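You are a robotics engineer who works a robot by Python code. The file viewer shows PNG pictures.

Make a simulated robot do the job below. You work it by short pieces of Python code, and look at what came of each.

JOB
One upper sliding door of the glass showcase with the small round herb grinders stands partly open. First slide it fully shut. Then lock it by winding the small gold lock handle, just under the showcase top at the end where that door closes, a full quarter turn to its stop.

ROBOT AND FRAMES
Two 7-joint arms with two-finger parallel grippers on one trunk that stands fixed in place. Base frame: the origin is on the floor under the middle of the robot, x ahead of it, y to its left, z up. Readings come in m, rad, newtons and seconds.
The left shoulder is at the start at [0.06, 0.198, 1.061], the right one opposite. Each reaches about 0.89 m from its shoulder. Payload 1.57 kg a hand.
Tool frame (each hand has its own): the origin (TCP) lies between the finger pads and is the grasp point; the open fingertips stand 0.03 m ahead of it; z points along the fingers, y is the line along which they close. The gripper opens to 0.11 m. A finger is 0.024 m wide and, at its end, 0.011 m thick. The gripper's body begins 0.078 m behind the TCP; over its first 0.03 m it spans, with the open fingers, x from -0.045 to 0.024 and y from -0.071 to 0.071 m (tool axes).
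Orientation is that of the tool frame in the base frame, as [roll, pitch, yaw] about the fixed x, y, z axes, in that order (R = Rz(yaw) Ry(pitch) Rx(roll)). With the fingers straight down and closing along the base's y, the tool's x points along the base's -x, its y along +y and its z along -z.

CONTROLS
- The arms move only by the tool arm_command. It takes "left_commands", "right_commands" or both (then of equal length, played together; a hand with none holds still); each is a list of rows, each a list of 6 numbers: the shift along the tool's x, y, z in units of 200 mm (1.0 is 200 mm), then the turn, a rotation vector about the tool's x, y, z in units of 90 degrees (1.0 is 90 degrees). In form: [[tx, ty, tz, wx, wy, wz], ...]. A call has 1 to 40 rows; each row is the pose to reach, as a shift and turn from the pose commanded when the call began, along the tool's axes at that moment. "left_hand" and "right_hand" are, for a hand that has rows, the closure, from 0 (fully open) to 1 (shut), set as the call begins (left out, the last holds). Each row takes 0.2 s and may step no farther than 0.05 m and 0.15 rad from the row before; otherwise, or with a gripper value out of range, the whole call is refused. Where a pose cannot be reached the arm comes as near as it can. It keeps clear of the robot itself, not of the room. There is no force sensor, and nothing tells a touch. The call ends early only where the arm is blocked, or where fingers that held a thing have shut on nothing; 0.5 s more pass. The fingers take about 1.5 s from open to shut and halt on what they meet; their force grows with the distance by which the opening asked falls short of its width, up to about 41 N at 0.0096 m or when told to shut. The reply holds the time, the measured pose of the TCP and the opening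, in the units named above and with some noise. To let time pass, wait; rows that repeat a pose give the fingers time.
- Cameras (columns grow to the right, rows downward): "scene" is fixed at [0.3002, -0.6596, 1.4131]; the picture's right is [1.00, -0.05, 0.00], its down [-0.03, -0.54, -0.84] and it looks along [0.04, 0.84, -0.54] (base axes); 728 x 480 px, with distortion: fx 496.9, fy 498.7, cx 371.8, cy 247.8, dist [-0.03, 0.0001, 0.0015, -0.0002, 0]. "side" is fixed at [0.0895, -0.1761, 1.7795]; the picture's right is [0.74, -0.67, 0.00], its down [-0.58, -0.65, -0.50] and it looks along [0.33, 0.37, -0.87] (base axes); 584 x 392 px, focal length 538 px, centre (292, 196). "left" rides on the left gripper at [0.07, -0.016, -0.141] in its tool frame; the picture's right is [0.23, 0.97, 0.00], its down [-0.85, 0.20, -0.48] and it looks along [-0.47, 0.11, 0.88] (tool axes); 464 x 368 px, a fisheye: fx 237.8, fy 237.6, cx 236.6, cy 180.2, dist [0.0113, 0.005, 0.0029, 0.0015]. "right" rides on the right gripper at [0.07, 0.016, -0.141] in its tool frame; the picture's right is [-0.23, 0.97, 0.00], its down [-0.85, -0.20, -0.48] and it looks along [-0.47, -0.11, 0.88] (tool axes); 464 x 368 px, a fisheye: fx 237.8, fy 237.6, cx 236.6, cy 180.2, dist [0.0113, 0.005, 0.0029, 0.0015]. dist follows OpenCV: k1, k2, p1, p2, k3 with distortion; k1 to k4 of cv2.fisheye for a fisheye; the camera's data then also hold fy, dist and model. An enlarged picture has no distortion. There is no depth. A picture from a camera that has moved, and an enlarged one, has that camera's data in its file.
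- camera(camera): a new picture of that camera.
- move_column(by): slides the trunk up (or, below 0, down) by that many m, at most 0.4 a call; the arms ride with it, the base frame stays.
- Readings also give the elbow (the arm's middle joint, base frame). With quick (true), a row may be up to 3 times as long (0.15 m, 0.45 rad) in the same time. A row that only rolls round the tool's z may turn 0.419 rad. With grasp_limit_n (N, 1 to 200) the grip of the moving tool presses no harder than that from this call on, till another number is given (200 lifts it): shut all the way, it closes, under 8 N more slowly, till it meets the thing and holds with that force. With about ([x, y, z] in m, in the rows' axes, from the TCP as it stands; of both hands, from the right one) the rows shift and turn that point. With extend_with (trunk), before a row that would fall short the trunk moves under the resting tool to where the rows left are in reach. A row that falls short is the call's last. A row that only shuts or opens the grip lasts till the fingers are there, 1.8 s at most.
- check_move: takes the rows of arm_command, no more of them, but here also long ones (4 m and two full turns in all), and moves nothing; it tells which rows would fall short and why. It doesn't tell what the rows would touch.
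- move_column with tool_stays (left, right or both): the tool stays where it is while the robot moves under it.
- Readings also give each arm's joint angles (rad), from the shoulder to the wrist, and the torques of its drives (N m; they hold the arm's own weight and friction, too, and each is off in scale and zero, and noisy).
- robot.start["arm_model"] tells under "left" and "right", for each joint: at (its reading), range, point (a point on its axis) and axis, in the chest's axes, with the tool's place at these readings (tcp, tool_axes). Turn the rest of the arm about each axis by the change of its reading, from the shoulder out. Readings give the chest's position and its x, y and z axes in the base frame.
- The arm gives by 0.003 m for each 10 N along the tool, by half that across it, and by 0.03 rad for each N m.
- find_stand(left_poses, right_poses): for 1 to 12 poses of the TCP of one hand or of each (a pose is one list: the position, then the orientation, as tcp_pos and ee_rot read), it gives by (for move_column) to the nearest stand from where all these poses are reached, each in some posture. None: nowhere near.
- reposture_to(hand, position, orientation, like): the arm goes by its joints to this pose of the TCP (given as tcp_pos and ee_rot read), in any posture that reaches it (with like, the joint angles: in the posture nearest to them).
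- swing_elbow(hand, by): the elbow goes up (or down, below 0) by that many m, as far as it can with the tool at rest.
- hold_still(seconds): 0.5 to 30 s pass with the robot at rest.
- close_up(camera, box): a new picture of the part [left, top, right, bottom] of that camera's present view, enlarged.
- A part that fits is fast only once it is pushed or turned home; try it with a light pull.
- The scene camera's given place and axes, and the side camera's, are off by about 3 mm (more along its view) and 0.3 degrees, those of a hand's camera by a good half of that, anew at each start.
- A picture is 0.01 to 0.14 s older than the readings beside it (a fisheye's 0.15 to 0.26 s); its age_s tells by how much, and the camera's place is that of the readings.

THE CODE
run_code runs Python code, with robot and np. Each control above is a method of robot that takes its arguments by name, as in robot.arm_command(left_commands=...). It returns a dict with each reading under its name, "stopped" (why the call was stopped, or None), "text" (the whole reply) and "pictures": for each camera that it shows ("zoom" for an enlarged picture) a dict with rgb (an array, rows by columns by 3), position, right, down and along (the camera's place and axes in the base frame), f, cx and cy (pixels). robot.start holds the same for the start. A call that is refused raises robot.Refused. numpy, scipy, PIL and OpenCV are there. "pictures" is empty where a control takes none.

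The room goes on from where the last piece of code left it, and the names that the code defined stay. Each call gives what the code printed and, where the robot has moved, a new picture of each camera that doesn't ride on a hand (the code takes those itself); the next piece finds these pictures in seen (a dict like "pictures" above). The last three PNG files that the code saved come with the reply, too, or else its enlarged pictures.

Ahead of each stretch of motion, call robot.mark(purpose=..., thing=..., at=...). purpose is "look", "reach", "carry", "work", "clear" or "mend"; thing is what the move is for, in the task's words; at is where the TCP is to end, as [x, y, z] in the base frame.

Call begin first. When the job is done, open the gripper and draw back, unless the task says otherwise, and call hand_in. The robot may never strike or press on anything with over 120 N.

Request:
begin()

```text
The code runs in /workdir/runs/start0.
clock: 0.0
left_tcp_pos: [0.2543, 0.3852, 1.0962]
left_ee_rot: [3.141, -0.002, -3.142]
left_grip_width: 0.11
left_joint angles: [0.829, -0.56, 0.258, 2.084, -0.154, 1.405, -0.583]
left_joint torques: [-1.14, -4.5, 1.81, -7.98, 0.1, -0.1, -0.04]
left_elbow: [-0.0233, 0.196, 1.357]
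right_tcp_pos: [0.4619, 0.0127, 1.057]
right_ee_rot: [3.141, -0.001, -3.14]
right_grip_width: 0.1099
right_joint angles: [-0.878, 0.482, -0.36, 1.536, -0.138, 1.335, 0.586]
right_joint torques: [-4.03, -10.35, 0.64, -7.95, 0.12, -0.08, -0.02]
right_elbow: [0.1775, -0.167, 1.344]
trunk travel left (down, up): [-0.509, 0.081]
chest position: [0.0018, 0.0006, 1.0607]
chest axes: [[1.0, 0.0, -0.0008], [0.0, 1.0, -0.0007], [0.0008, 0.0007, 1.0]]
at 0 s; pictures: scene, side
```

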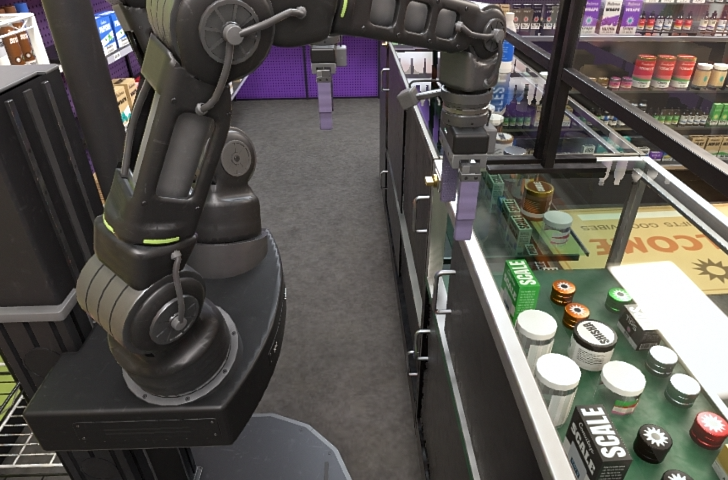

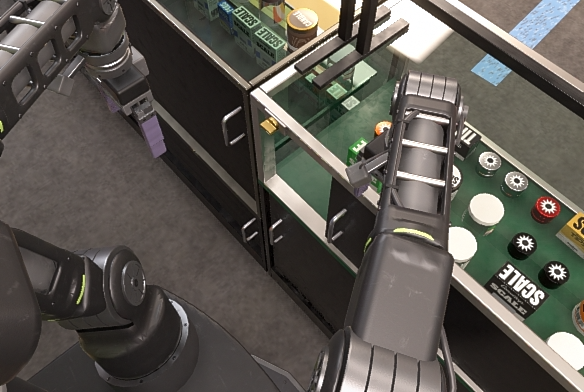

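```python
from PIL import Image
print(robot.start.keys())
for k,v in robot.start['pictures'].items():
    print(k,{a:b for a,b in v.items() if a!='rgb'})
print(robot.start['arm_model'])
z1=robot.close_up(camera='side',box=[230,70,380,270])
z2=robot.close_up(camera='scene',box=[390,140,510,350])
z3=robot.camera(camera='right')
z4=robot.camera(camera='left')
Image.fromarray(z1['pictures']['zoom']['rgb']).save('a.png')
Image.fromarray(z2['pictures']['zoom']['rgb']).save('b.png')
Image.fromarray(np.hstack([z4['pictures']['left']['rgb'],z3['pictures']['right']['rgb']])).save('c.png')
print(z1['text'])
for z in (z1,z2): print({a:b for a,b in z['pictures']['zoom'].items() if a!='rgb'},z['pictures']['zoom']['rgb'].shape)
```

```text
dict_keys(['stopped', 'text', 'clock', 'left_tcp_pos', 'left_ee_rot', 'left_grip_width', 'left_joint angles', 'left_joint torques', 'left_elbow', 'right_tcp_pos', 'right_ee_rot', 'right_grip_width', 'right_joint angles', 'right_joint torques', 'right_elbow', 'trunk travel left (down, up)', 'chest position', 'chest axes', 'pictures', 'arm_model'])
scene {'position': array([ 0.3002, -0.6596,  1.4131]), 'right': array([ 0.9989, -0.0476,  0.    ]), 'down': array([-0.0259, -0.543 , -0.8393]), 'along': array([ 0.0399,  0.8384, -0.5436]), 'f': 496.9, 'cx': 371.8, 'cy': 247.8, 'fy': 498.7, 'dist': array([-0.03  ,  0.0001,  0.0015, -0.0002,  0.    ]), 'model': 'radial', 'age_s': 0.061}
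right {'position': array([0.3912, 0.0286, 1.2003]), 'right': array([ 0.2263,  0.9741, -0.0017]), 'down': array([ 0.8561, -0.1981,  0.4775]), 'along': array([ 0.4647, -0.1096, -0.8786]), 'f': 237.8, 'cx': 236.6, 'cy': 180.2, 'fy': 237.6, 'dist': array([0.0113, 0.005 , 0.0029, 0.0015]), 'model': 'fisheye', 'age_s': 0.208}
left {'position': array([0.1842, 0.371 , 1.2383]), 'right': array([-2.264e-01,  9.741e-01, -8.000e-04]), 'down': array([0.8558, 0.1992, 0.4776]), 'along': array([ 0.4653,  0.1075, -0.8786]), 'f': 237.8, 'cx': 236.6, 'cy': 180.2, 'fy': 237.6, 'dist': array([0.0113, 0.005 , 0.0029, 0.0015]), 'model': 'fisheye', 'age_s': 0.222}
side {'position': array([ 0.0895, -0.1761,  1.7795]), 'right': array([ 0.7447, -0.6674,  0.    ]), 'down': array([-0.5795, -0.6466, -0.4961]), 'along': array([ 0.331 ,  0.3694, -0.8683]), 'f': 538.5, 'cx': 292.0, 'cy': 196.0, 'age_s': 0.119}
{'left': {'at': [0.82816, -0.56077, 0.25883, 2.08445, -0.15394, 1.40534, -0.58346], 'range': [[-2.25147, 2.25147], [-1.46608, 2.05949], [-2.56563, 2.56563], [0.03491, 2.56563], [-2.86234, 2.86234], [-1.41372, 1.41372], [-3.00197, 3.00197]], 'point': [[0.0593, 0.1428, -0.1502], [0.0591, 0.1977, 0.0004], [0.0258, 0.1905, 0.0863], [-0.0251, 0.1945, 0.2989], [0.065, 0.2606, 0.3165], [0.2525, 0.3844, 0.2792], [0.2526, 0.3845, 0.2092]], 'axis': [[-0.0008, 0.3423, 0.9396], [-0.7365, 0.6354, -0.232], [0.3604, 0.0783, -0.9295], [-0.5654, 0.8109, -0.1509], [-0.8233, -0.5436, 0.1637], [-0.551, 0.8345, 0.0003], [-0.0007, -0.0008, 1.0]], 'slides': [False, False, False, False, False, False, False], 'tcp': [0.2527, 0.3846, 0.0362], 'tool_axes': [[-1.0, 0.0, -0.0007], [0.0, 1.0, 0.0008], [0.0007, 0.0008, -1.0]]}, 'right': {'at': [-0.87825, 0.48171, -0.35919, 1.53659, -0.13823, 1.33605, 0.58661], 'range': [[-2.25147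, 2.25147], [-1.46608, 2.05949], [-2.56563, 2.56563], [0.03491, 2.56563], [-2.86234, 2.86234], [-1.41372, 1.41372], [-3.00197, 3.00197]], 'point': [[0.0593, -0.1441, -0.1504], [0.0591, -0.1992, 0.0001], [0.0864, -0.1963, 0.0884], [0.1789, -0.1704, 0.2847], [0.2754, -0.1122, 0.2947], [0.4599, 0.0105, 0.2419], [0.46, 0.0105, 0.1719]], 'axis': [[0.0008, 0.3436, -0.9391], [-0.7698, 0.5997, 0.2187], [0.2951, 0.0304, 0.955], [-0.5217, 0.8425, 0.1344], [0.8101, 0.5386, -0.2316], [-0.5536, 0.8328, 0.0003], [0.0008, 0.0008, -1.0]], 'slides': [False, False, False, False, False, False, False], 'tcp': [0.4601, 0.0107, -0.0011], 'tool_axes': [[-1.0, -0.0001, -0.0008], [-0.0001, 1.0, 0.0008], [0.0008, 0.0008, -1.0]]}}
1.96 times; it has an f, cx and cy of its own
{'position': array([ 0.0895, -0.1761,  1.7795]), 'right': array([ 0.7447, -0.6674,  0.    ]), 'down': array([-0.5795, -0.6466, -0.4961]), 'along': array([ 0.331 ,  0.3694, -0.8683]), 'f': 1055.5, 'cx': 266.5, 'cy': 247.0, 'age_s': 0.119} (392, 584, 3)
{'position': array([ 0.3002, -0.6596,  1.4131]), 'right': array([ 0.9989, -0.0476,  0.    ]), 'down': array([-0.0259, -0.543 , -0.8393]), 'along': array([ 0.0399,  0.8384, -0.5436]), 'f': 1133.1, 'cx': 184.9, 'cy': 246.1, 'age_s': 0.061} (479, 728, 3)
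at 0 s; pictures: a.png, b.png, c.png
```

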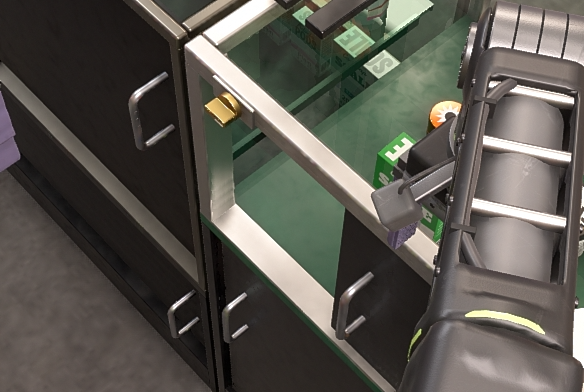

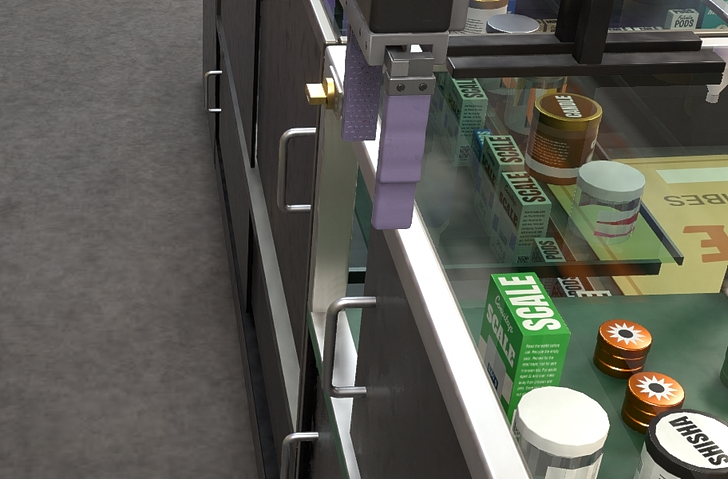

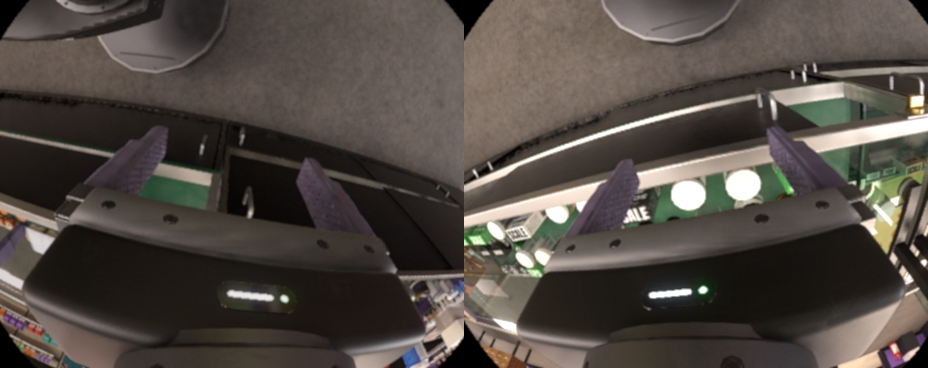

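```python
def zoom(cam,box,name=None):
    z=robot.close_up(camera=cam,box=box)['pictures']['zoom']
    if name: Image.fromarray(z['rgb']).save(name)
    return z
L1=zoom('side',[240,100,310,147],'a.png')
L2=zoom('scene',[400,155,476,205],'b.png')
L3=zoom('right',[420,75,464,130],'c.png')
for z in (L1,L2,L3): print({a:b for a,b in z.items() if a!='rgb'},z['rgb'].shape)
```

```text
{'position': array([ 0.0895, -0.1761,  1.7795]), 'right': array([ 0.7447, -0.6674,  0.    ]), 'down': array([-0.5795, -0.6466, -0.4961]), 'along': array([ 0.331 ,  0.3694, -0.8683]), 'f': 4491.4, 'cx': 433.8, 'cy': 800.7, 'age_s': 0.119} (392, 584, 3)
{'position': array([ 0.3002, -0.6596,  1.4131]), 'right': array([ 0.9989, -0.0476,  0.    ]), 'down': array([-0.0259, -0.543 , -0.8393]), 'along': array([ 0.0399,  0.8384, -0.5436]), 'f': 4736.3, 'cx': -268.6, 'cy': 885.2, 'age_s': 0.061} (479, 728, 3)
{'position': array([0.3912, 0.0286, 1.2003]), 'right': array([ 0.2263,  0.9741, -0.0017]), 'down': array([ 0.8561, -0.1981,  0.4775]), 'along': array([ 0.4647, -0.1096, -0.8786]), 'f': 868.1, 'cx': -848.2, 'cy': 651.6, 'age_s': 0.208} (464, 464, 3)
at 0 s; pictures: a.png, b.png, c.png
```

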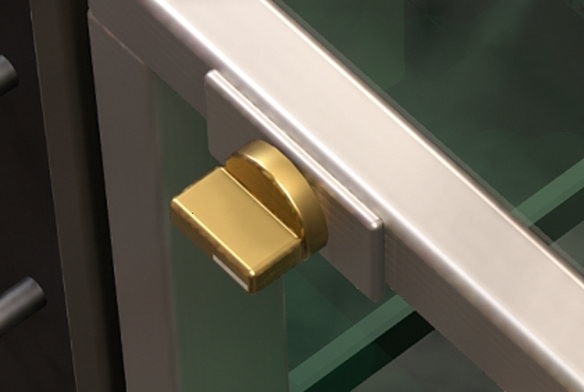

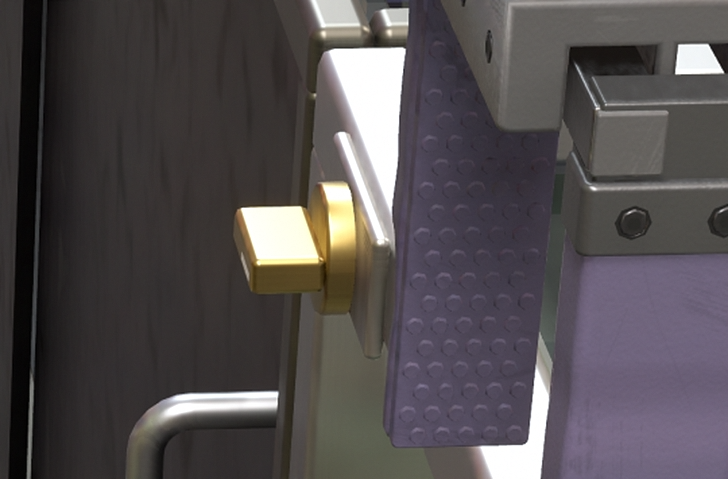

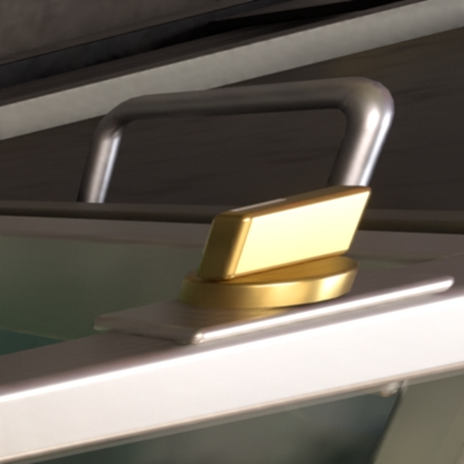

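```python
def ray(z,u,v):
    d=z['along']+z['right']*(u-z['cx'])/z['f']+z['down']*(v-z['cy'])/z.get('fy',z['f'])
    return np.array(z['position']),d/np.linalg.norm(d)
def tri(*obs):
    A=np.zeros((3,3));b=np.zeros(3);rs=[ray(*o) for o in obs]
    for p,d in rs:
        M=np.eye(3)-np.outer(d,d);A+=M;b+=M@p
    X=np.linalg.solve(A,b)
    return X.round(4),[round(float(np.linalg.norm(np.cross(X-p,d))),4) for p,d in rs]
def proj(z,X):
    d=np.array(X)-z['position']
    return (round(z['cx']+z['f']*d@z['right']/(d@z['along']),1),round(z['cy']+z.get('fy',z['f'])*d@z['down']/(d@z['along']),1))
print('wing top outer +y',tri((L1,172,202),(L2,238,209),(L3,371,188)),tri((L1,172,202),(L2,238,209)))
print('wing top outer -y',tri((L1,251,278),(L2,254,262),(L3,246,217)),tri((L1,251,278),(L2,254,262)))
print('wing top inner +y',tri((L1,222,167),(L2,303,207),(L3,346,255)))
print('wing top inner -y',tri((L1,302,240),(L2,321,261),(L3,229,278)))
print('wing bottom outer -y',tri((L1,251,294),(L2,252,292),(L3,216,215)))
print('plate top +y',tri((L1,211,72),(L2,339,134),(L3,453,282)))
print('plate top -y',tri((L1,376,224),(L2,381,243),(L3,196,338)))
H1=zoom('side',[300,190,384,250],'a.png')
H2=zoom('scene',[410,260,490,325],'b.png')
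H3=zoom('right',[275,75,335,135],'c.png')
```

```text
wing top outer +y (array([0.4646, 0.3332, 0.9501]), [0.0023, 0.001, 0.0029]) (array([0.4652, 0.3342, 0.9512]), [0.001, 0.001])
wing top outer -y (array([0.4643, 0.3045, 0.9503]), [0.0022, 0.0011, 0.0029]) (array([0.4648, 0.3058, 0.9512]), [0.0008, 0.0008])
wing top inner +y (array([0.48  , 0.3333, 0.9502]), [0.002, 0.0012, 0.0027])
wing top inner -y (array([0.4797, 0.305 , 0.9502]), [0.0023, 0.0009, 0.0027])
wing bottom outer -y (array([0.4645, 0.3053, 0.9426]), [0.0026, 0.0011, 0.0032])
plate top +y (array([0.4901, 0.3491, 0.9613]), [0.0025, 0.0011, 0.0028])
plate top -y (array([0.4902, 0.2909, 0.9608]), [0.0024, 0.0012, 0.0031])
at 0 s; pictures: a.png, b.png, c.png
```

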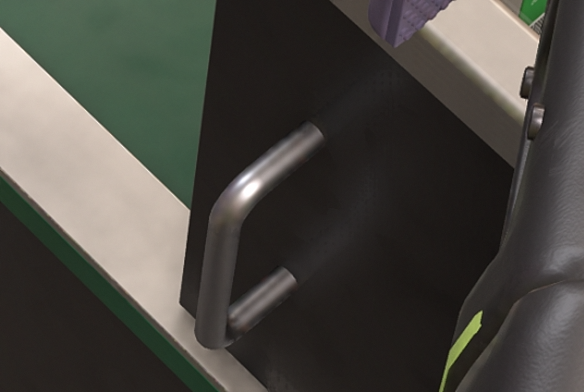

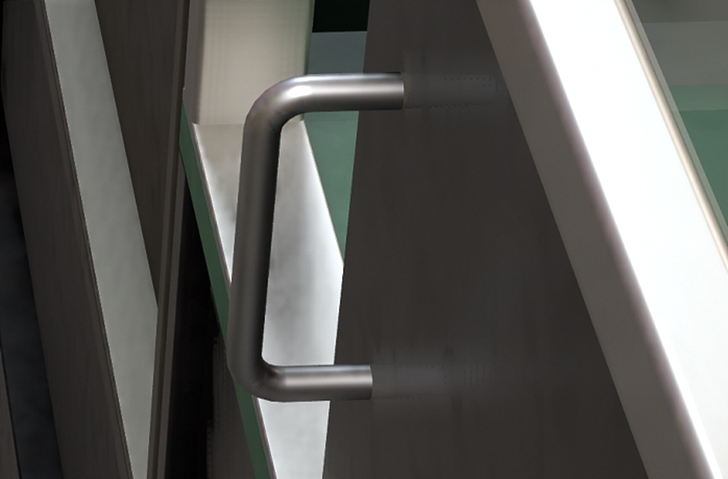

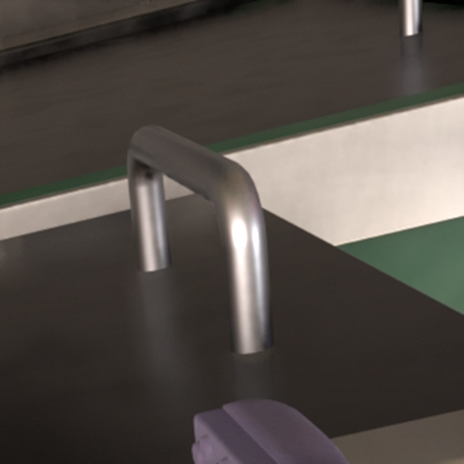

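```python
print('top root',tri((H1,315,133),(H2,403,90),(H3,252,346)))
print('bot root',tri((H1,288,277),(H2,371,381),(H3,154,266)))
print('top corner',tri((H1,233,204),(H2,272,103),(H3,233,183)))
print('bot corner',tri((H1,214,333),(H2,254,375),(H3,147,145)))
print('door bottom corner',tri((H1,180,302),(H3,228,188)))
def onplane(z,u,v,ax,val):
    p,d=ray(z,u,v);t=(val-p[ax])/d[ax];return (p+t*d).round(4)
for uv in [(217,0),(180,302)]: print(onplane(H1,*uv,0,0.502))
for uv in [(369,0),(324,478)]: print(onplane(H2,*uv,0,0.502))
for uv in [(464,312),(265,210)]: print(onplane(H3,*uv,0,0.502))
P1=zoom('side',[225,75,345,215],'a.png')
P2=zoom('right',[290,50,464,170],'b.png')
P3=zoom('left',[140,110,290,230],'c.png')
```

```text
top root (array([0.5017, 0.1251, 0.8427]), [0.0028, 0.0005, 0.0026])
bot root (array([0.5019, 0.1253, 0.7422]), [0.003, 0.0007, 0.0027])
top corner (array([0.466 , 0.1243, 0.8409]), [0.0039, 0.0013, 0.0039])
bot corner (array([0.4683, 0.1259, 0.7455]), [0.0033, 0.0011, 0.0031])
door bottom corner (array([0.4964, 0.1648, 0.6746]), [0.0013, 0.0013])
[0.502  0.1711 0.8687]
[0.502  0.171  0.6585]
[0.502  0.1731 0.8385]
[0.502  0.1668 0.6682]
[0.502  0.1706 0.8458]
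[0.502  0.1693 0.695 ]
at 0 s; pictures: a.png, b.png, c.png
```

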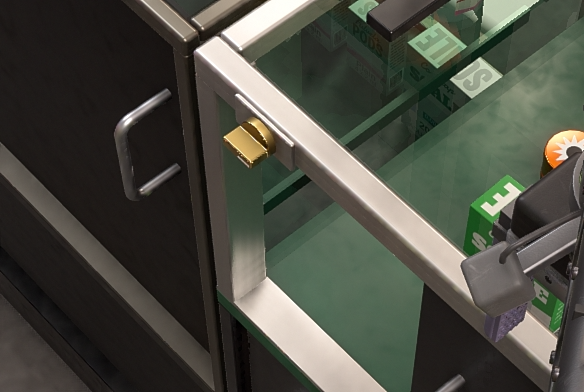

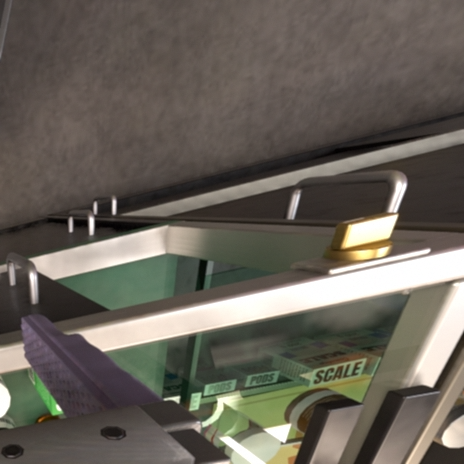

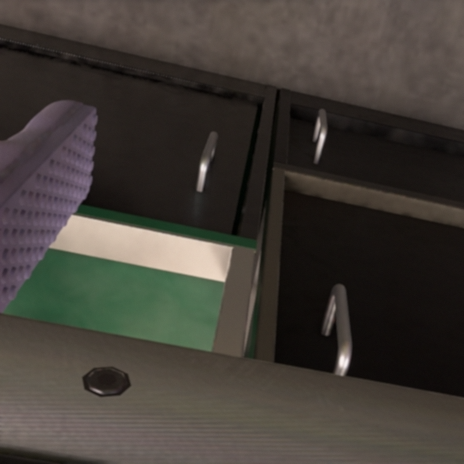

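```python
print('post bottom inner front',tri((P1,234,302),(P2,168,226),(P3,232,247)))
print('post bottom inner back',tri((P1,266,278),(P2,167,253),(P3,225,282)))
print('top corner', onplane(P1,196,50,0,0.492))
for uv in [(196,50),(300,148),(440,281)]: print(onplane(P1,*uv,2,0.968))
for uv in [(234,302),(326,392)]: print(onplane(P1,*uv,2,0.66))
for uv in [(232,247),(75,216)]: print(onplane(P3,*uv,2,0.66))
print('neighbor handle', tri((P1,168,95),(P2,385,213)), tri((P1,177,168),(P2,290,218),(P3,326,334)))
S=zoom('scene',[380,140,728,480],'a.png')
S2=zoom('side',[200,60,584,392],'b.png')
S3=zoom('right',[0,60,464,260],'c.png')
```

```text
post bottom inner front (array([0.4918, 0.3726, 0.6522]), [0.0034, 0.0025, 0.001])
post bottom inner back (array([0.5287, 0.3725, 0.6553]), [0.0021, 0.0018, 0.0003])
top corner [0.492  0.3932 0.9709]
[0.4934 0.3952 0.968 ]
[0.4911 0.2836 0.968 ]
[0.4876 0.1462 0.968 ]
[0.4907 0.3724 0.66  ]
[0.491  0.2539 0.66  ]
[0.4868 0.372  0.66  ]
[0.488  0.2248 0.66  ]
neighbor handle (array([0.5006, 0.4578, 0.8406]), [0.01, 0.01]) (array([0.5073, 0.465 , 0.739 ]), [0.005, 0.0086, 0.0038])
at 0 s; pictures: a.png, b.png, c.png
```

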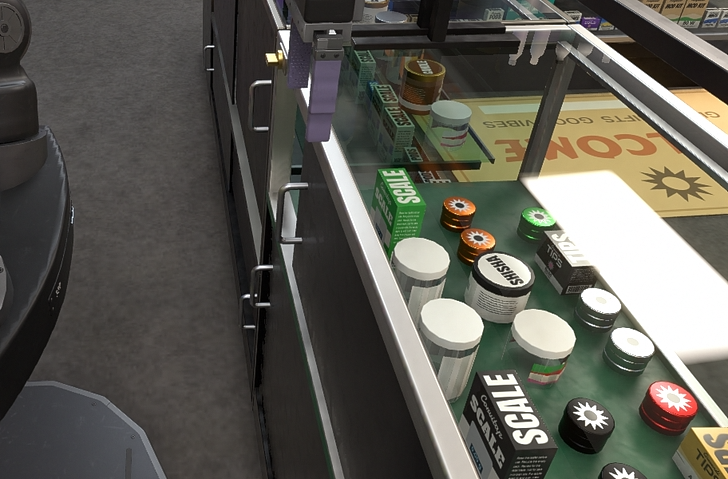

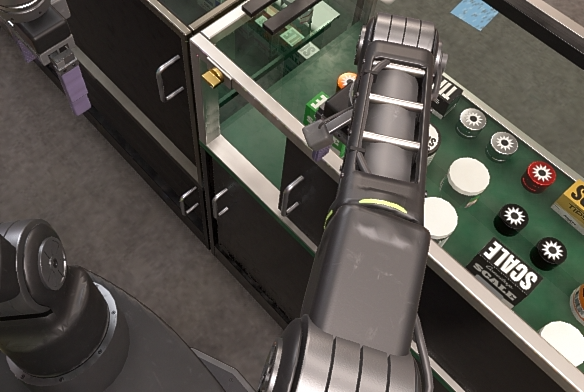

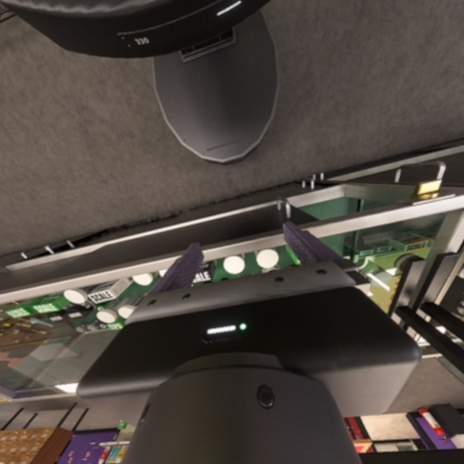

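```python
for uv in [(491,0),(728,478)]: pass
for uv in [(322,143),(400,311),(478,478)]: print(onplane(S,*uv,2,0.968))
Z=zoom('right',[425,95,464,160],'a.png')
Z2=zoom('scene',[420,220,600,480],'b.png')
Z3=zoom('side',[250,90,330,170],'c.png')
```

```text
[0.4916 0.0397 0.968 ]
[ 0.5029 -0.2379  0.968 ]
[ 0.5096 -0.394   0.968 ]
at 0 s; pictures: a.png, b.png, c.png
```

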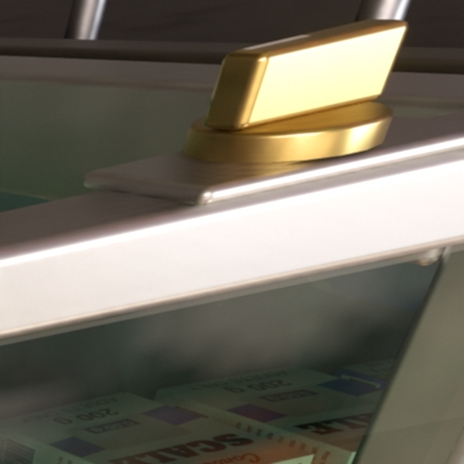

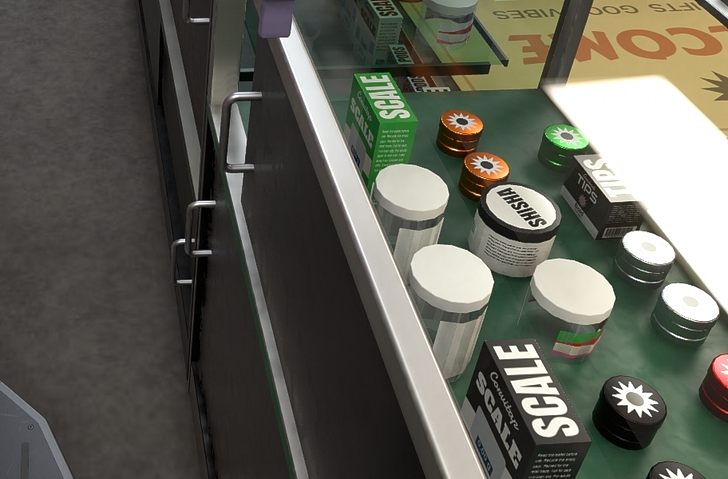

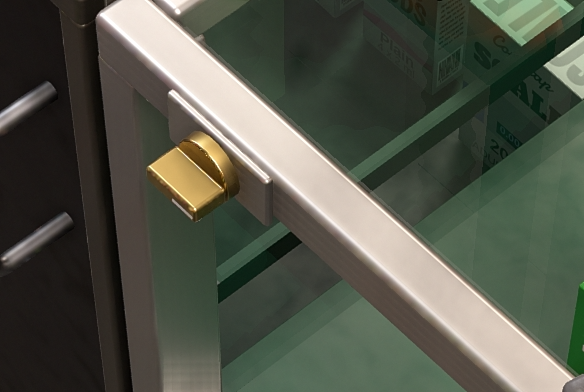

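```python
import cv2
def overlay(z,lines,name):
    im=z['rgb'].copy()
    for a,b in lines:
        pa=proj(z,a);pb=proj(z,b)
        cv2.line(im,(int(pa[0]*16),int(pa[1]*16)),(int(pb[0]*16),int(pb[1]*16)),(255,0,0),1,cv2.LINE_AA,4)
    Image.fromarray(im).save(name)
ls=[([x,-0.45,z],[x,0.39,z]) for x,z in [(0.492,0.968),(0.515,0.968),(0.492,0.935),(0.492,0.653)]]
overlay(S,ls,'a.png');overlay(S2,ls,'b.png');overlay(S3,ls,'c.png')

from scipy.spatial.transform import Rotation as Rot, Slerp
from scipy.optimize import least_squares
AM=robot.start['arm_model']
def fk(hand,q,chest=np.array([0.0018,0.0006,1.0607])):
    m=AM[hand];R=np.eye(3);t=np.zeros(3);pts=[]
    for i in range(7):
        a=np.array(m['axis'][i]);a=a/np.linalg.norm(a);p=np.array(m['point'][i])
        pts.append(R@p+t+chest)
        Ri=Rot.from_rotvec(a*(q[i]-m['at'][i])).as_matrix()
        t=t+R@(p-Ri@p);R=R@Ri
    return R@np.array(m['tcp'])+t+chest,R@np.array(m['tool_axes']).T,np.array(pts)
def ik(hand,p,Rt,q0,dz=0,w=0.003):
    rg=np.array(AM[hand]['range']);ch=np.array([0.0018,0.0006,1.0607+dz])
    def f(q):
        P,R,_=fk(hand,q,ch)
        return np.r_[P-p,0.3*Rot.from_matrix(R@Rt.T).as_rotvec(),w*(q-q0)]
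    r=least_squares(f,np.clip(q0,rg[:,0]+1e-3,rg[:,1]-1e-3),bounds=(rg[:,0],rg[:,1]))
    return r.x,np.linalg.norm(r.fun[:6]),fk(hand,r.x,ch)[2]
def Rtool(pitch_down,roll=0,yaw=0):
    # fingers along +x, pitched down; roll 0 => camera beneath, y=+Y
    R0=np.array([[0,0,1],[0,1,0],[-1,0,0]],float)
    return Rot.from_euler('z',yaw,degrees=True).as_matrix()@Rot.from_euler('y',pitch_down,degrees=True).as_matrix()@R0@Rot.from_euler('z',roll,degrees=True).as_matrix()
np.set_printoptions(precision=3,suppress=True,linewidth=160)
for hand in ['left','right']:
    q0=np.array(robot.start[hand+'_joint angles'])
    for pd in [0,20,35,50]:
        for y in [0.125,0.327]:
            q,e,pts=ik(hand,[0.464,y,0.795],Rtool(pd),q0)
            print(hand,'door',pd,y,q,round(e,4),'elbow',pts[3],'wrist',pts[5])
    for dz in [0.08,0,-0.15,-0.3]:
        q,e,pts=ik(hand,[0.448,0.319,0.946],Rtool(0,0),q0,dz)
        print(hand,'lock',dz,q,round(e,4),'elbow',pts[3],'wrist',pts[5])
```

```text
left door 0 0.125 [ 1.325  1.723  0.518  2.337 -1.058 -1.414 -1.373] 0.0002 elbow [0.151 0.441 0.89 ] wrist [0.221 0.125 0.795]
left door 0 0.327 [ 1.578  1.187  0.539  2.276 -1.208 -1.166 -0.744] 0.0002 elbow [0.077 0.507 1.041] wrist [0.221 0.327 0.795]
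left door 20 0.125 [ 1.321  1.656  0.724  2.531 -0.493 -1.414 -1.604] 0.0005 elbow [0.16  0.452 0.912] wrist [0.236 0.126 0.878]
left door 20 0.327 [ 1.314  0.801  0.461  2.46  -0.722 -1.056 -0.67 ] 0.0002 elbow [0.138 0.481 1.161] wrist [0.236 0.327 0.878]
left door 35 0.125 [ 0.147  0.82   0.226  2.566  0.309 -1.267 -0.523] 0.002 elbow [0.308 0.288 1.225] wrist [0.267 0.124 0.934]
left door 35 0.327 [ 1.051  0.541  0.367  2.5   -0.423 -0.8   -0.557] 0.0002 elbow [0.165 0.43  1.24 ] wrist [0.265 0.327 0.935]
left door 50 0.125 [-0.019  0.608  0.14   2.51   0.605 -0.784 -0.634] 0.0002 elbow [0.266 0.27  1.283] wrist [0.308 0.125 0.981]
left door 50 0.327 [ 0.784  0.382  0.25   2.44  -0.112 -0.427 -0.596] 0.0001 elbow [0.171 0.383 1.284] wrist [0.308 0.327 0.981]
left lock 0.08 [ 1.584  0.939  0.588  2.505 -1.092 -1.229 -0.733] 0.0002 elbow [0.077 0.503 1.198] wrist [0.205 0.319 0.946]
left lock 0 [-0.952 -1.466 -1.916  2.566 -0.917 -0.449 -1.195] 0.0277 elbow [-0.09   0.459  0.987] wrist [0.22  0.341 0.925]
left lock -0.15 [-0.732 -0.838 -1.148  2.566 -0.587 -0.358 -0.57 ] 0.0536 elbow [-0.08   0.433  1.057] wrist [0.238 0.372 0.962]
left lock -0.3 [-0.165 -0.797 -0.287  2.53  -0.21  -0.178 -0.347] 0.0002 elbow [-0.131  0.32   0.972] wrist [0.205 0.319 0.946]
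right door 0 0.125 [-1.242  1.56  -0.216  1.784 -1.9    1.414  3.002] 0.0238 elbow [0.168 0.084 1.13 ] wrist [0.226 0.146 0.804]
right door 0 0.327 [-1.655  2.059 -0.773  0.902 -0.932  1.021  2.394] 0.0001 elbow [0.064 0.104 0.993] wrist [0.221 0.327 0.795]
right door 20 0.125 [-0.996  1.28  -0.043  1.993 -2.079  1.268  2.912] 0.0002 elbow [0.228 0.023 1.199] wrist [0.236 0.125 0.878]
right door 20 0.327 [-1.761  1.916 -0.904  1.121 -0.401  0.663  1.998] 0.0001 elbow [0.035 0.11  1.04 ] wrist [0.236 0.327 0.878]
right door 35 0.125 [-0.869  1.11   0.035  2.024 -2.007  1.026  2.696] 0.0002 elbow [ 0.248 -0.024  1.236] wrist [0.265 0.125 0.935]
right door 35 0.327 [-1.636  1.719 -0.787  1.159 -0.292  0.603  1.712] 0.0001 elbow [0.067 0.109 1.098] wrist [0.265 0.327 0.934]
right door 50 0.125 [-1.614  1.312 -0.807  1.976  0.162  0.08   1.014] 0.0001 elbow [0.074 0.069 1.217] wrist [0.308 0.125 0.981]
right door 50 0.327 [-1.427  1.553 -0.591  1.1   -0.258  0.672  1.452] 0.0001 elbow [0.125 0.094 1.142] wrist [0.308 0.327 0.981]
right lock 0.08 [-1.894  1.962 -0.934  1.201 -0.68   0.834  2.291] 0.0001 elbow [0.001 0.103 1.105] wrist [0.205 0.319 0.946]
right lock 0 [-1.957  1.828 -1.021  1.338 -0.632  0.748  2.162] 0.0002 elbow [-0.021  0.1    1.067] wrist [0.205 0.319 0.946]
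right lock -0.15 [-1.874  1.395 -0.92   1.4   -0.981  0.841  2.066] 0.0002 elbow [-0.004  0.074  1.045] wrist [0.205 0.319 0.946]
right lock -0.3 [-1.768  1.113 -0.826  1.222 -1.076  0.973  1.752] 0.0001 elbow [0.031 0.031 0.967] wrist [0.205 0.319 0.946]
at 0 s; pictures: a.png, b.png, c.png
```

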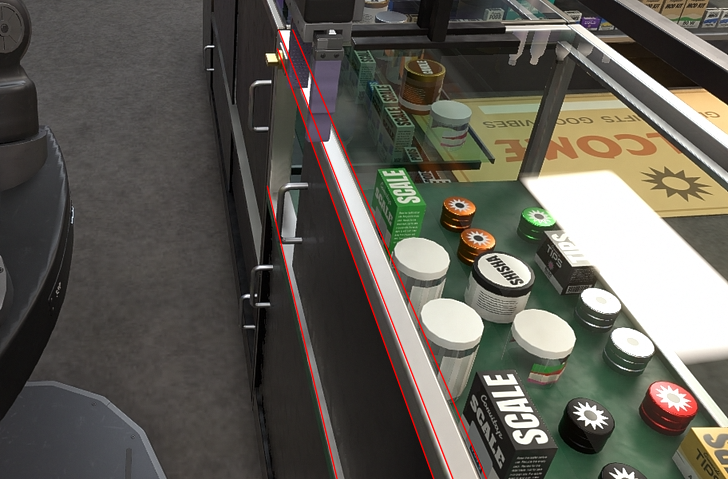

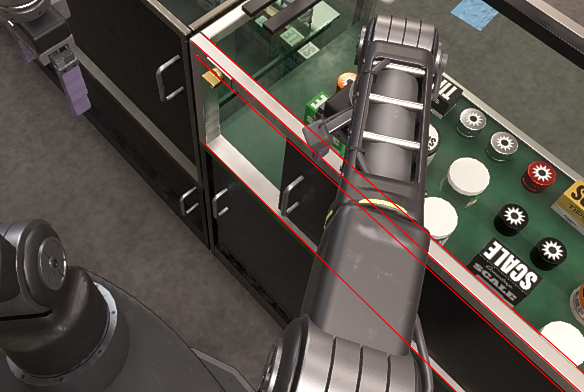

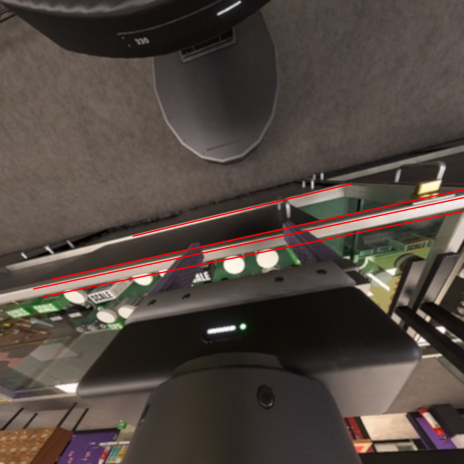

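```python
print('bar',onplane(H2,253,235,1,0.125), 'dia',(270-237)/H2['f']*0.99)
def pose(p,R): return list(map(float,p))+list(map(float,Rot.from_matrix(R).as_euler('xyz')))
import warnings; warnings.filterwarnings('ignore')
ps=[pose([0.415,0.125,0.81],Rtool(55)),pose([0.46,0.125,0.795],Rtool(55)),pose([0.46,0.2,0.795],Rtool(55)),pose([0.46,0.33,0.795],Rtool(55)),pose([0.41,0.33,0.82],Rtool(45)),
    pose([0.42,0.319,0.946],Rtool(0,-90)),pose([0.447,0.319,0.946],Rtool(0,-90)),pose([0.447,0.319,0.946],Rtool(0,3)),pose([0.42,0.319,0.946],Rtool(0,3))]
print(robot.find_stand(left_poses=ps)['text'])
for p in ps: print(np.array(p),robot.find_stand(left_poses=[p])['text'])
q=np.array(robot.start['left_joint angles']);q[3]=2.5656
pts=fk('left',q)[2];print('min dist',np.linalg.norm(pts[5]-pts[1]))
q=np.array(robot.start['left_joint angles'])
for p in ps:
    q,e,pts=ik('left',p[:3],Rot.from_euler('xyz',p[3:]).as_matrix(),q,0.078)
    print(q,round(e,4),pts[3],pts[5])
```

```text
bar [0.465 0.125 0.795] dia 0.008911863389617828
by: -0.4
[0.415 0.125 0.81  3.142 0.611 3.142] by: -0.2
[0.46  0.125 0.795 3.142 0.611 3.142] by: 0.0
[0.46  0.2   0.795 3.142 0.611 3.142] by: 0.0
[0.46  0.33  0.795 3.142 0.611 3.142] by: 0.0
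[0.41  0.33  0.82  3.142 0.785 3.142] by: -0.2
[ 0.42   0.319  0.946 -1.571  0.    -1.571] by: -0.4
[ 0.447  0.319  0.946 -1.571  0.    -1.571] by: -0.3
[0.447 0.319 0.946 1.571 1.518 1.571] by: -0.3
[0.42  0.319 0.946 1.571 1.518 1.571] by: -0.4
min dist 0.2531401360721251
[ 0.019  0.807  0.11   2.537  0.494 -0.904 -0.528] 0.0002 [0.308 0.263 1.315] [0.276 0.125 1.009]
[ 0.022  0.857  0.085  2.382  0.504 -0.806 -0.582] 0.0 [0.317 0.261 1.302] [0.321 0.125 0.994]
[ 0.211  0.754  0.015  2.414  0.259 -0.719 -0.571] 0.0 [0.293 0.313 1.31 ] [0.321 0.2   0.994]
[ 0.589  0.622  0.     2.315 -0.181 -0.49  -0.509] 0.0001 [0.234 0.386 1.315] [0.321 0.33  0.994]
[ 0.771  0.572 -0.006  2.524 -0.467 -0.804 -0.444] 0.0 [0.202 0.409 1.317] [0.238 0.33  0.992]
[ 1.427  0.83   0.363  2.557 -1.124 -1.414  0.921] 0.0001 [0.109 0.492 1.227] [0.177 0.319 0.946]
[ 1.38   0.843  0.417  2.512 -1.039 -1.381  0.926] 0.0 [0.123 0.49  1.225] [0.204 0.319 0.946]
[ 1.33   0.827  0.374  2.512 -1.026 -1.414 -0.676] 0.0001 [0.133 0.486 1.23 ] [0.204 0.319 0.946]
[ 1.427  0.829  0.363  2.557 -1.124 -1.414 -0.702] 0.0 [0.109 0.492 1.227] [0.177 0.319 0.946]
at 0 s; pictures: scene, side
```

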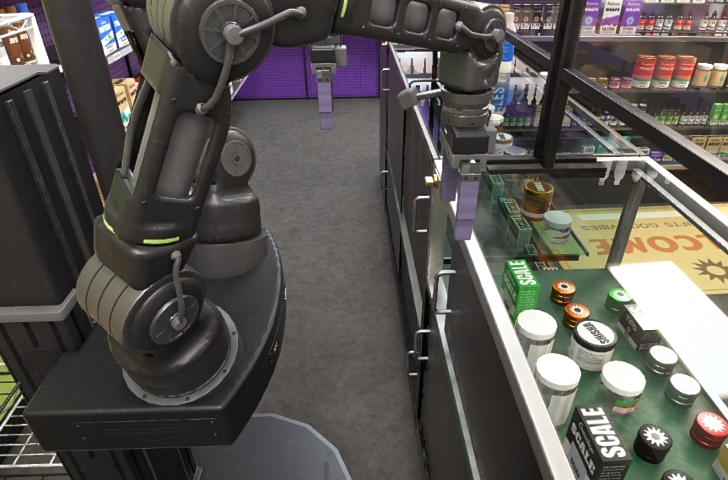

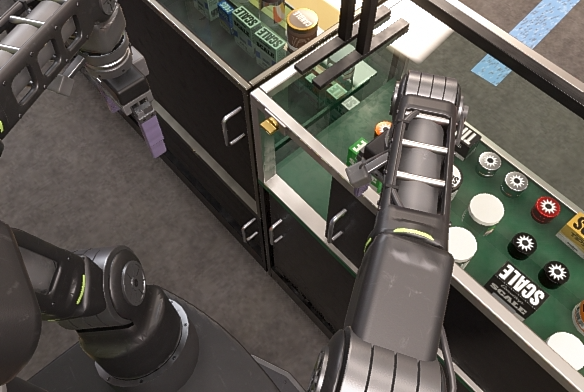

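```python
def rows_from(p0,R0,poses):
    out=[]
    for p,R in poses:
        out.append(list(map(float,np.r_[R0.T@(np.array(p)-p0)/0.2,Rot.from_matrix(R0.T@R).as_rotvec()/(np.pi/2)])))
    return out
p0=np.array(robot.start['left_tcp_pos']);R0=Rot.from_euler('xyz',robot.start['left_ee_rot']).as_matrix()
W=[([0.39,0.22,0.90],Rtool(68)),([0.42,0.125,0.81],Rtool(55)),([0.46,0.125,0.795],Rtool(55)),([0.46,0.33,0.795],Rtool(55)),([0.42,0.33,0.81],Rtool(52)),
   ([0.41,0.35,0.88],Rtool(26,-45)),([0.425,0.319,0.946],Rtool(0,-90)),([0.447,0.319,0.946],Rtool(0,-90)),([0.447,0.319,0.946],Rtool(0,-45)),([0.447,0.319,0.946],Rtool(0,3)),([0.42,0.319,0.946],Rtool(0,3)),([0.38,0.37,0.946],Rtool(0,3))]
r=robot.check_move(left_commands=rows_from(p0,R0,[(np.array(p)-[0,0,0.079],R) for p,R in W]))
print(r['text'])
print(robot.find_stand(right_poses=ps)['text'])
```

```text
left hand would fall short: row 1, 2, 3, 4 (row 1: joint 4 at its end (1 is at the shoulder); short by 0.125 m and 0.14 rad; another posture of the arm reaches the last pose; with extend_with the robot looks for a place from which the rows are in reach)
by: None
at 0 s; pictures: scene, side
```

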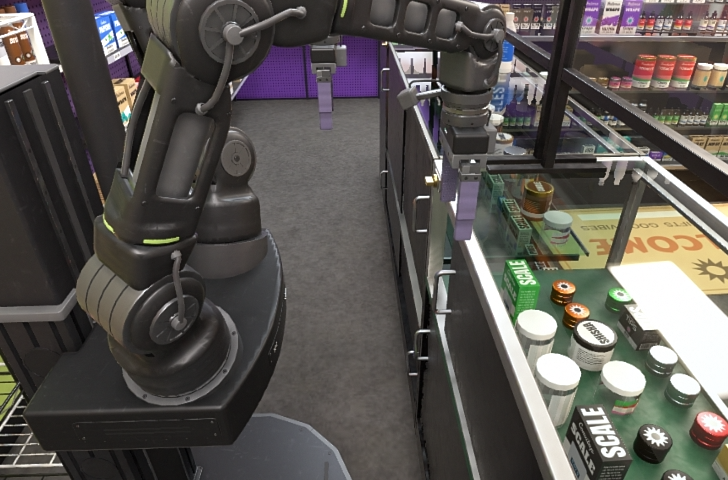

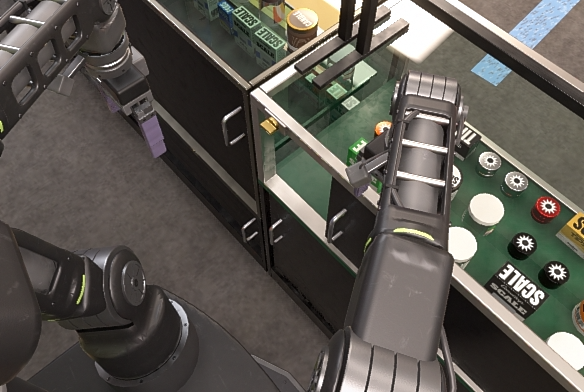

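```python
from scipy.interpolate import PchipInterpolator
def path(keys,step=0.03,astep=0.10,ease=True):
    # keys: rows of x,y,z,pitch,roll,yaw
    K=np.array([list(k)+[0]*(6-len(k)) for k in keys],float)
    d=np.r_[0,np.cumsum(np.maximum(np.linalg.norm(np.diff(K[:,:3],axis=0),axis=1)/step,np.radians(np.linalg.norm(np.diff(K[:,3:],axis=0),axis=1))/astep))]
    f=PchipInterpolator(d,K);n=max(1,int(np.ceil(d[-1]*(1.15 if ease else 1))))
    s=np.arange(1,n+1)/n
    if ease: s=0.5*s+0.5*(3*s**2-2*s**3)
    return [(k[:3],Rtool(*k[3:])) for k in f(s*d[-1])]
def wd(P,dz=0.079): return np.array([np.linalg.norm(p-0.243*R[:,2]-[0.061,0.198,1.061+dz]) for p,R in P])
A=path([[0.254,0.385,1.175,90],[0.365,0.36,0.96,74],[0.408,0.24,0.815,63],[0.417,0.125,0.795,58]])
print(len(A),wd(A))
def chk(P,dz=0.079):
    return robot.check_move(left_commands=rows_from(p0,R0,[(np.array(p)-[0,0,dz],R) for p,R in P]))['text']
print(chk(A))
W=[([0.46,0.125,0.79],Rtool(55)),([0.46,0.33,0.79],Rtool(55)),([0.42,0.33,0.80],Rtool(52)),
   ([0.41,0.35,0.88],Rtool(26,-45)),([0.425,0.319,0.946],Rtool(0,-90)),([0.447,0.319,0.946],Rtool(0,-90)),([0.447,0.319,0.946],Rtool(0,-45)),([0.447,0.319,0.946],Rtool(0,3)),([0.42,0.319,0.946],Rtool(0,3)),([0.38,0.37,0.946],Rtool(0,3))]
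print(chk(A+W))
```

```text
22 [0.379 0.37  0.36  0.349 0.339 0.328 0.317 0.308 0.299 0.292 0.284 0.276 0.27  0.266 0.265 0.264 0.263 0.264 0.266 0.269 0.273 0.276]
every row is in reach
left hand would fall short: row 26, 27, 28, 29, 30, 31, 32 (row 26: joint 1, 4, 5 at its end (1 is at the shoulder); short by 0.015 m and 0.157 rad; another posture of the arm reaches the last pose; with extend_with the robot looks for a place from which the rows are in reach)
at 0 s; pictures: scene, side
```

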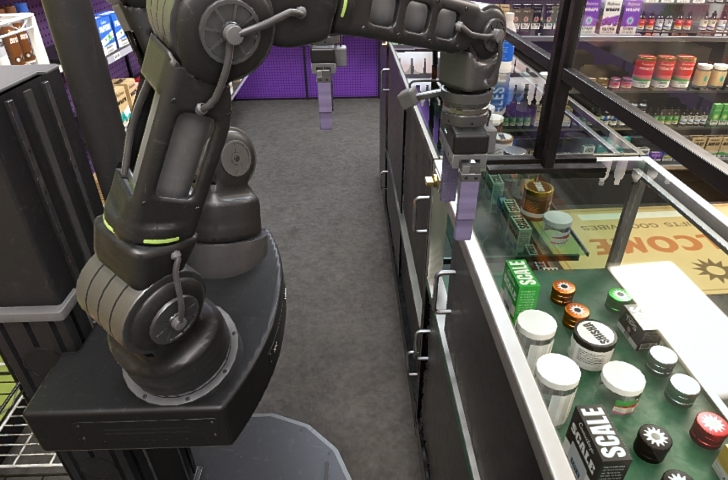

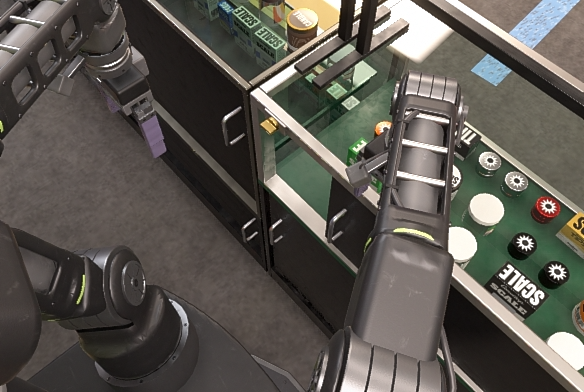

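```python
A2=A[1::2]
D=[([0.46,0.125,0.79],Rtool(55)),([0.46,0.33,0.79],Rtool(55)),([0.42,0.33,0.79],Rtool(50))]
LK=[([0.425,0.319,0.946],Rtool(0,-90)),([0.447,0.319,0.946],Rtool(0,-90)),([0.447,0.319,0.946],Rtool(0,-45)),([0.447,0.319,0.946],Rtool(0,3)),([0.425,0.319,0.946],Rtool(0,3)),([0.38,0.39,0.946],Rtool(0,3))]
for T in ([([0.405,0.39,0.85],Rtool(24,-45)),([0.41,0.38,0.93],Rtool(4,-85))],
          [([0.41,0.35,0.80],Rtool(15,-45)),([0.415,0.335,0.90],Rtool(0,-90))],
          [([0.40,0.45,0.85],Rtool(24,-45)),([0.41,0.42,0.94],Rtool(0,-90))]):
    P=[(np.array(p),R) for p,R in A2+D+T+LK]
    print(len(A2),wd(P)[len(A2):]);print(chk(P))
# lock directly from the start posture
for T in ([([0.36,0.45,1.0],Rtool(35,-50)),([0.41,0.38,0.946],Rtool(0,-90))],):
    P=[(np.array(p),R) for p,R in T+LK]
    print(wd(P));print(chk(P))
```

```text
11 [0.309 0.328 0.292 0.297 0.286 0.259 0.27  0.27  0.27  0.259 0.283]
left hand would fall short: row 15, 16, 17, 18, 19, 20, 21, 22 (row 15: joint 1, 5 at its end (1 is at the shoulder); short by 0.022 m and 0.244 rad; another posture of the arm reaches the last pose; with extend_with the robot looks for a place from which the rows are in reach)
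11 [0.309 0.328 0.292 0.336 0.298 0.259 0.27  0.27  0.27  0.259 0.283]
left hand would fall short: row 15, 16, 17, 18, 19, 20, 21, 22 (row 15: joint 1, 5 at its end (1 is at the shoulder); short by 0.011 m and 0.419 rad; another posture of the arm reaches the last pose; with extend_with the robot looks for a place from which the rows are in reach)
11 [0.309 0.328 0.292 0.337 0.317 0.259 0.27  0.27  0.27  0.259 0.283]
left hand would fall short: row 15, 16, 17, 18, 19, 20, 21, 22 (row 15: joint 1, 5 at its end (1 is at the shoulder); short by 0.029 m and 0.209 rad; another posture of the arm reaches the last pose; with extend_with the robot looks for a place from which the rows are in reach)
[0.271 0.286 0.259 0.27  0.27  0.27  0.259 0.283]
left hand would fall short: row 6, 7, 8 (row 6: joint 6, 7 at its end (1 is at the shoulder); short by 0.002 m and 0.873 rad; another posture of the arm reaches the last pose; with extend_with the robot looks for a place from which the rows are in reach)
at 0 s; pictures: scene, side
```

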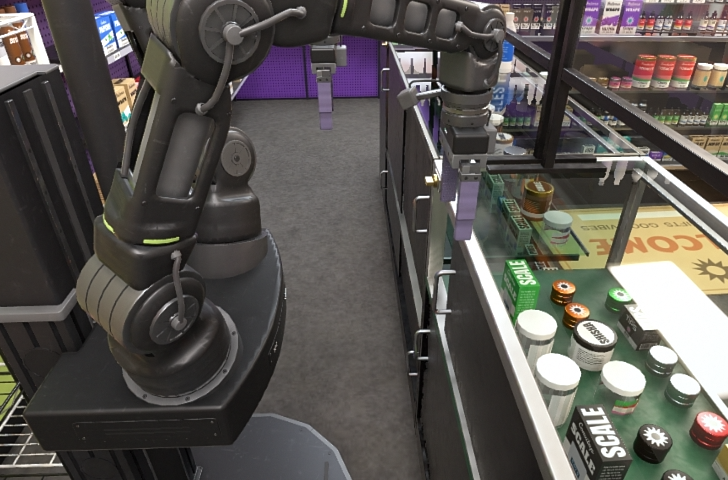

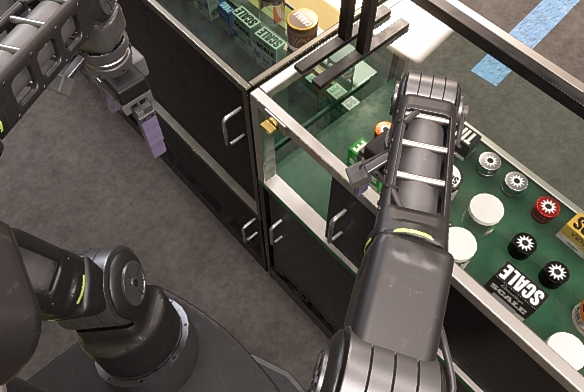

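```python
qs=np.array(robot.start['left_joint angles']);ch=np.array([0.0018,0.0006,1.0607+0.079])
for seed in ([0.02,0.807,0.11,2.5,0.49,-0.9,-0.53],[0.4,0.9,0.3,2.5,0.2,-0.95,-0.8]):
    qg,e,pts=ik('left',[0.412,0.125,0.795],Rtool(58),np.array(seed),0.079)
    print(qg,e,pts[3])
    for s in np.linspace(0,1,11):
        P,R,pts=fk('left',qs+(qg-qs)*s,ch);print(round(s,1),'tcp',P,'tip',P+0.03*R[:,2],'wrist',pts[5],'elbow',pts[3],'cam',P+R@[0.07,-0.016,-0.141])
```

```text
[ 0.022  0.84   0.098  2.501  0.514 -0.855 -0.549] 3.7598028381076904e-06 [0.314 0.261 1.308]
0.0 tcp [0.254 0.386 1.176] tip [0.254 0.386 1.146] wrist [0.254 0.386 1.419] elbow [-0.023  0.195  1.439] cam [0.184 0.369 1.317]
0.1 tcp [0.319 0.372 1.131] tip [0.322 0.37  1.101] wrist [0.288 0.389 1.372] elbow [-0.002  0.234  1.442] cam [0.231 0.371 1.263]
0.2 tcp [0.376 0.346 1.089] tip [0.382 0.341 1.06 ] wrist [0.32  0.381 1.323] elbow [0.025 0.267 1.44 ] cam [0.274 0.356 1.209]
0.3 tcp [0.422 0.311 1.048] tip [0.432 0.304 1.02 ] wrist [0.346 0.361 1.273] elbow [0.058 0.294 1.435] cam [0.31  0.33  1.158]
0.4 tcp [0.457 0.272 1.009] tip [0.469 0.264 0.982] wrist [0.365 0.333 1.225] elbow [0.095 0.314 1.426] cam [0.337 0.295 1.109]
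0.5 tcp [0.479 0.232 0.969] tip [0.492 0.224 0.943] wrist [0.375 0.299 1.178] elbow [0.135 0.326 1.413] cam [0.354 0.256 1.063]
0.6 tcp [0.488 0.196 0.93 ] tip [0.502 0.187 0.904] wrist [0.375 0.261 1.134] elbow [0.175 0.329 1.397] cam [0.359 0.215 1.019]
0.7 tcp [0.484 0.165 0.89 ] tip [0.499 0.158 0.865] wrist [0.365 0.222 1.094] elbow [0.215 0.324 1.378] cam [0.353 0.178 0.978]
0.8 tcp [0.468 0.142 0.853] tip [0.484 0.136 0.828] wrist [0.345 0.185 1.059] elbow [0.252 0.31  1.357] cam [0.336 0.146 0.94 ]
0.9 tcp [0.443 0.128 0.821] tip [0.459 0.125 0.795] wrist [0.318 0.152 1.027] elbow [0.286 0.289 1.333] cam [0.31  0.122 0.906]
1.0 tcp [0.412 0.125 0.795] tip [0.428 0.125 0.77 ] wrist [0.283 0.125 1.001] elbow [0.314 0.261 1.308] cam [0.278 0.109 0.877]
[ 0.323  0.893  0.349  2.501  0.563 -0.969 -0.789] 2.982000405364533e-05 [0.312 0.322 1.273]
0.0 tcp [0.254 0.386 1.176] tip [0.254 0.386 1.146] wrist [0.254 0.386 1.419] elbow [-0.023  0.195  1.439] cam [0.184 0.369 1.317]
0.1 tcp [0.321 0.374 1.129] tip [0.325 0.372 1.099] wrist [0.291 0.389 1.369] elbow [0.002 0.232 1.443] cam [0.233 0.372 1.26 ]
0.2 tcp [0.379 0.349 1.084] tip [0.386 0.345 1.055] wrist [0.322 0.382 1.318] elbow [0.031 0.266 1.441] cam [0.277 0.36  1.204]
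0.3 tcp [0.427 0.316 1.042] tip [0.437 0.31  1.014] wrist [0.348 0.364 1.266] elbow [0.064 0.295 1.435] cam [0.313 0.337 1.15 ]
0.4 tcp [0.463 0.279 1.002] tip [0.475 0.272 0.975] wrist [0.365 0.338 1.216] elbow [0.1   0.318 1.423] cam [0.34  0.304 1.098]
0.5 tcp [0.486 0.242 0.963] tip [0.5   0.234 0.938] wrist [0.373 0.306 1.168] elbow [0.138 0.335 1.407] cam [0.357 0.267 1.051]
0.6 tcp [0.496 0.207 0.924] tip [0.511 0.2   0.9  ] wrist [0.372 0.27  1.124] elbow [0.176 0.346 1.387] cam [0.363 0.229 1.007]
0.7 tcp [0.492 0.177 0.887] tip [0.509 0.17  0.862] wrist [0.362 0.232 1.085] elbow [0.214 0.35  1.363] cam [0.357 0.191 0.967]
0.8 tcp [0.476 0.153 0.851] tip [0.492 0.148 0.827] wrist [0.343 0.193 1.051] elbow [0.25  0.347 1.336] cam [0.34  0.157 0.931]
0.9 tcp [0.448 0.135 0.82 ] tip [0.465 0.132 0.795] wrist [0.317 0.157 1.023] elbow [0.283 0.338 1.305] cam [0.313 0.129 0.901]
1.0 tcp [0.412 0.125 0.795] tip [0.428 0.125 0.77 ] wrist [0.283 0.125 1.001] elbow [0.312 0.322 1.273] cam [0.278 0.109 0.877]
at 0 s; pictures: none, as the robot has not moved
```

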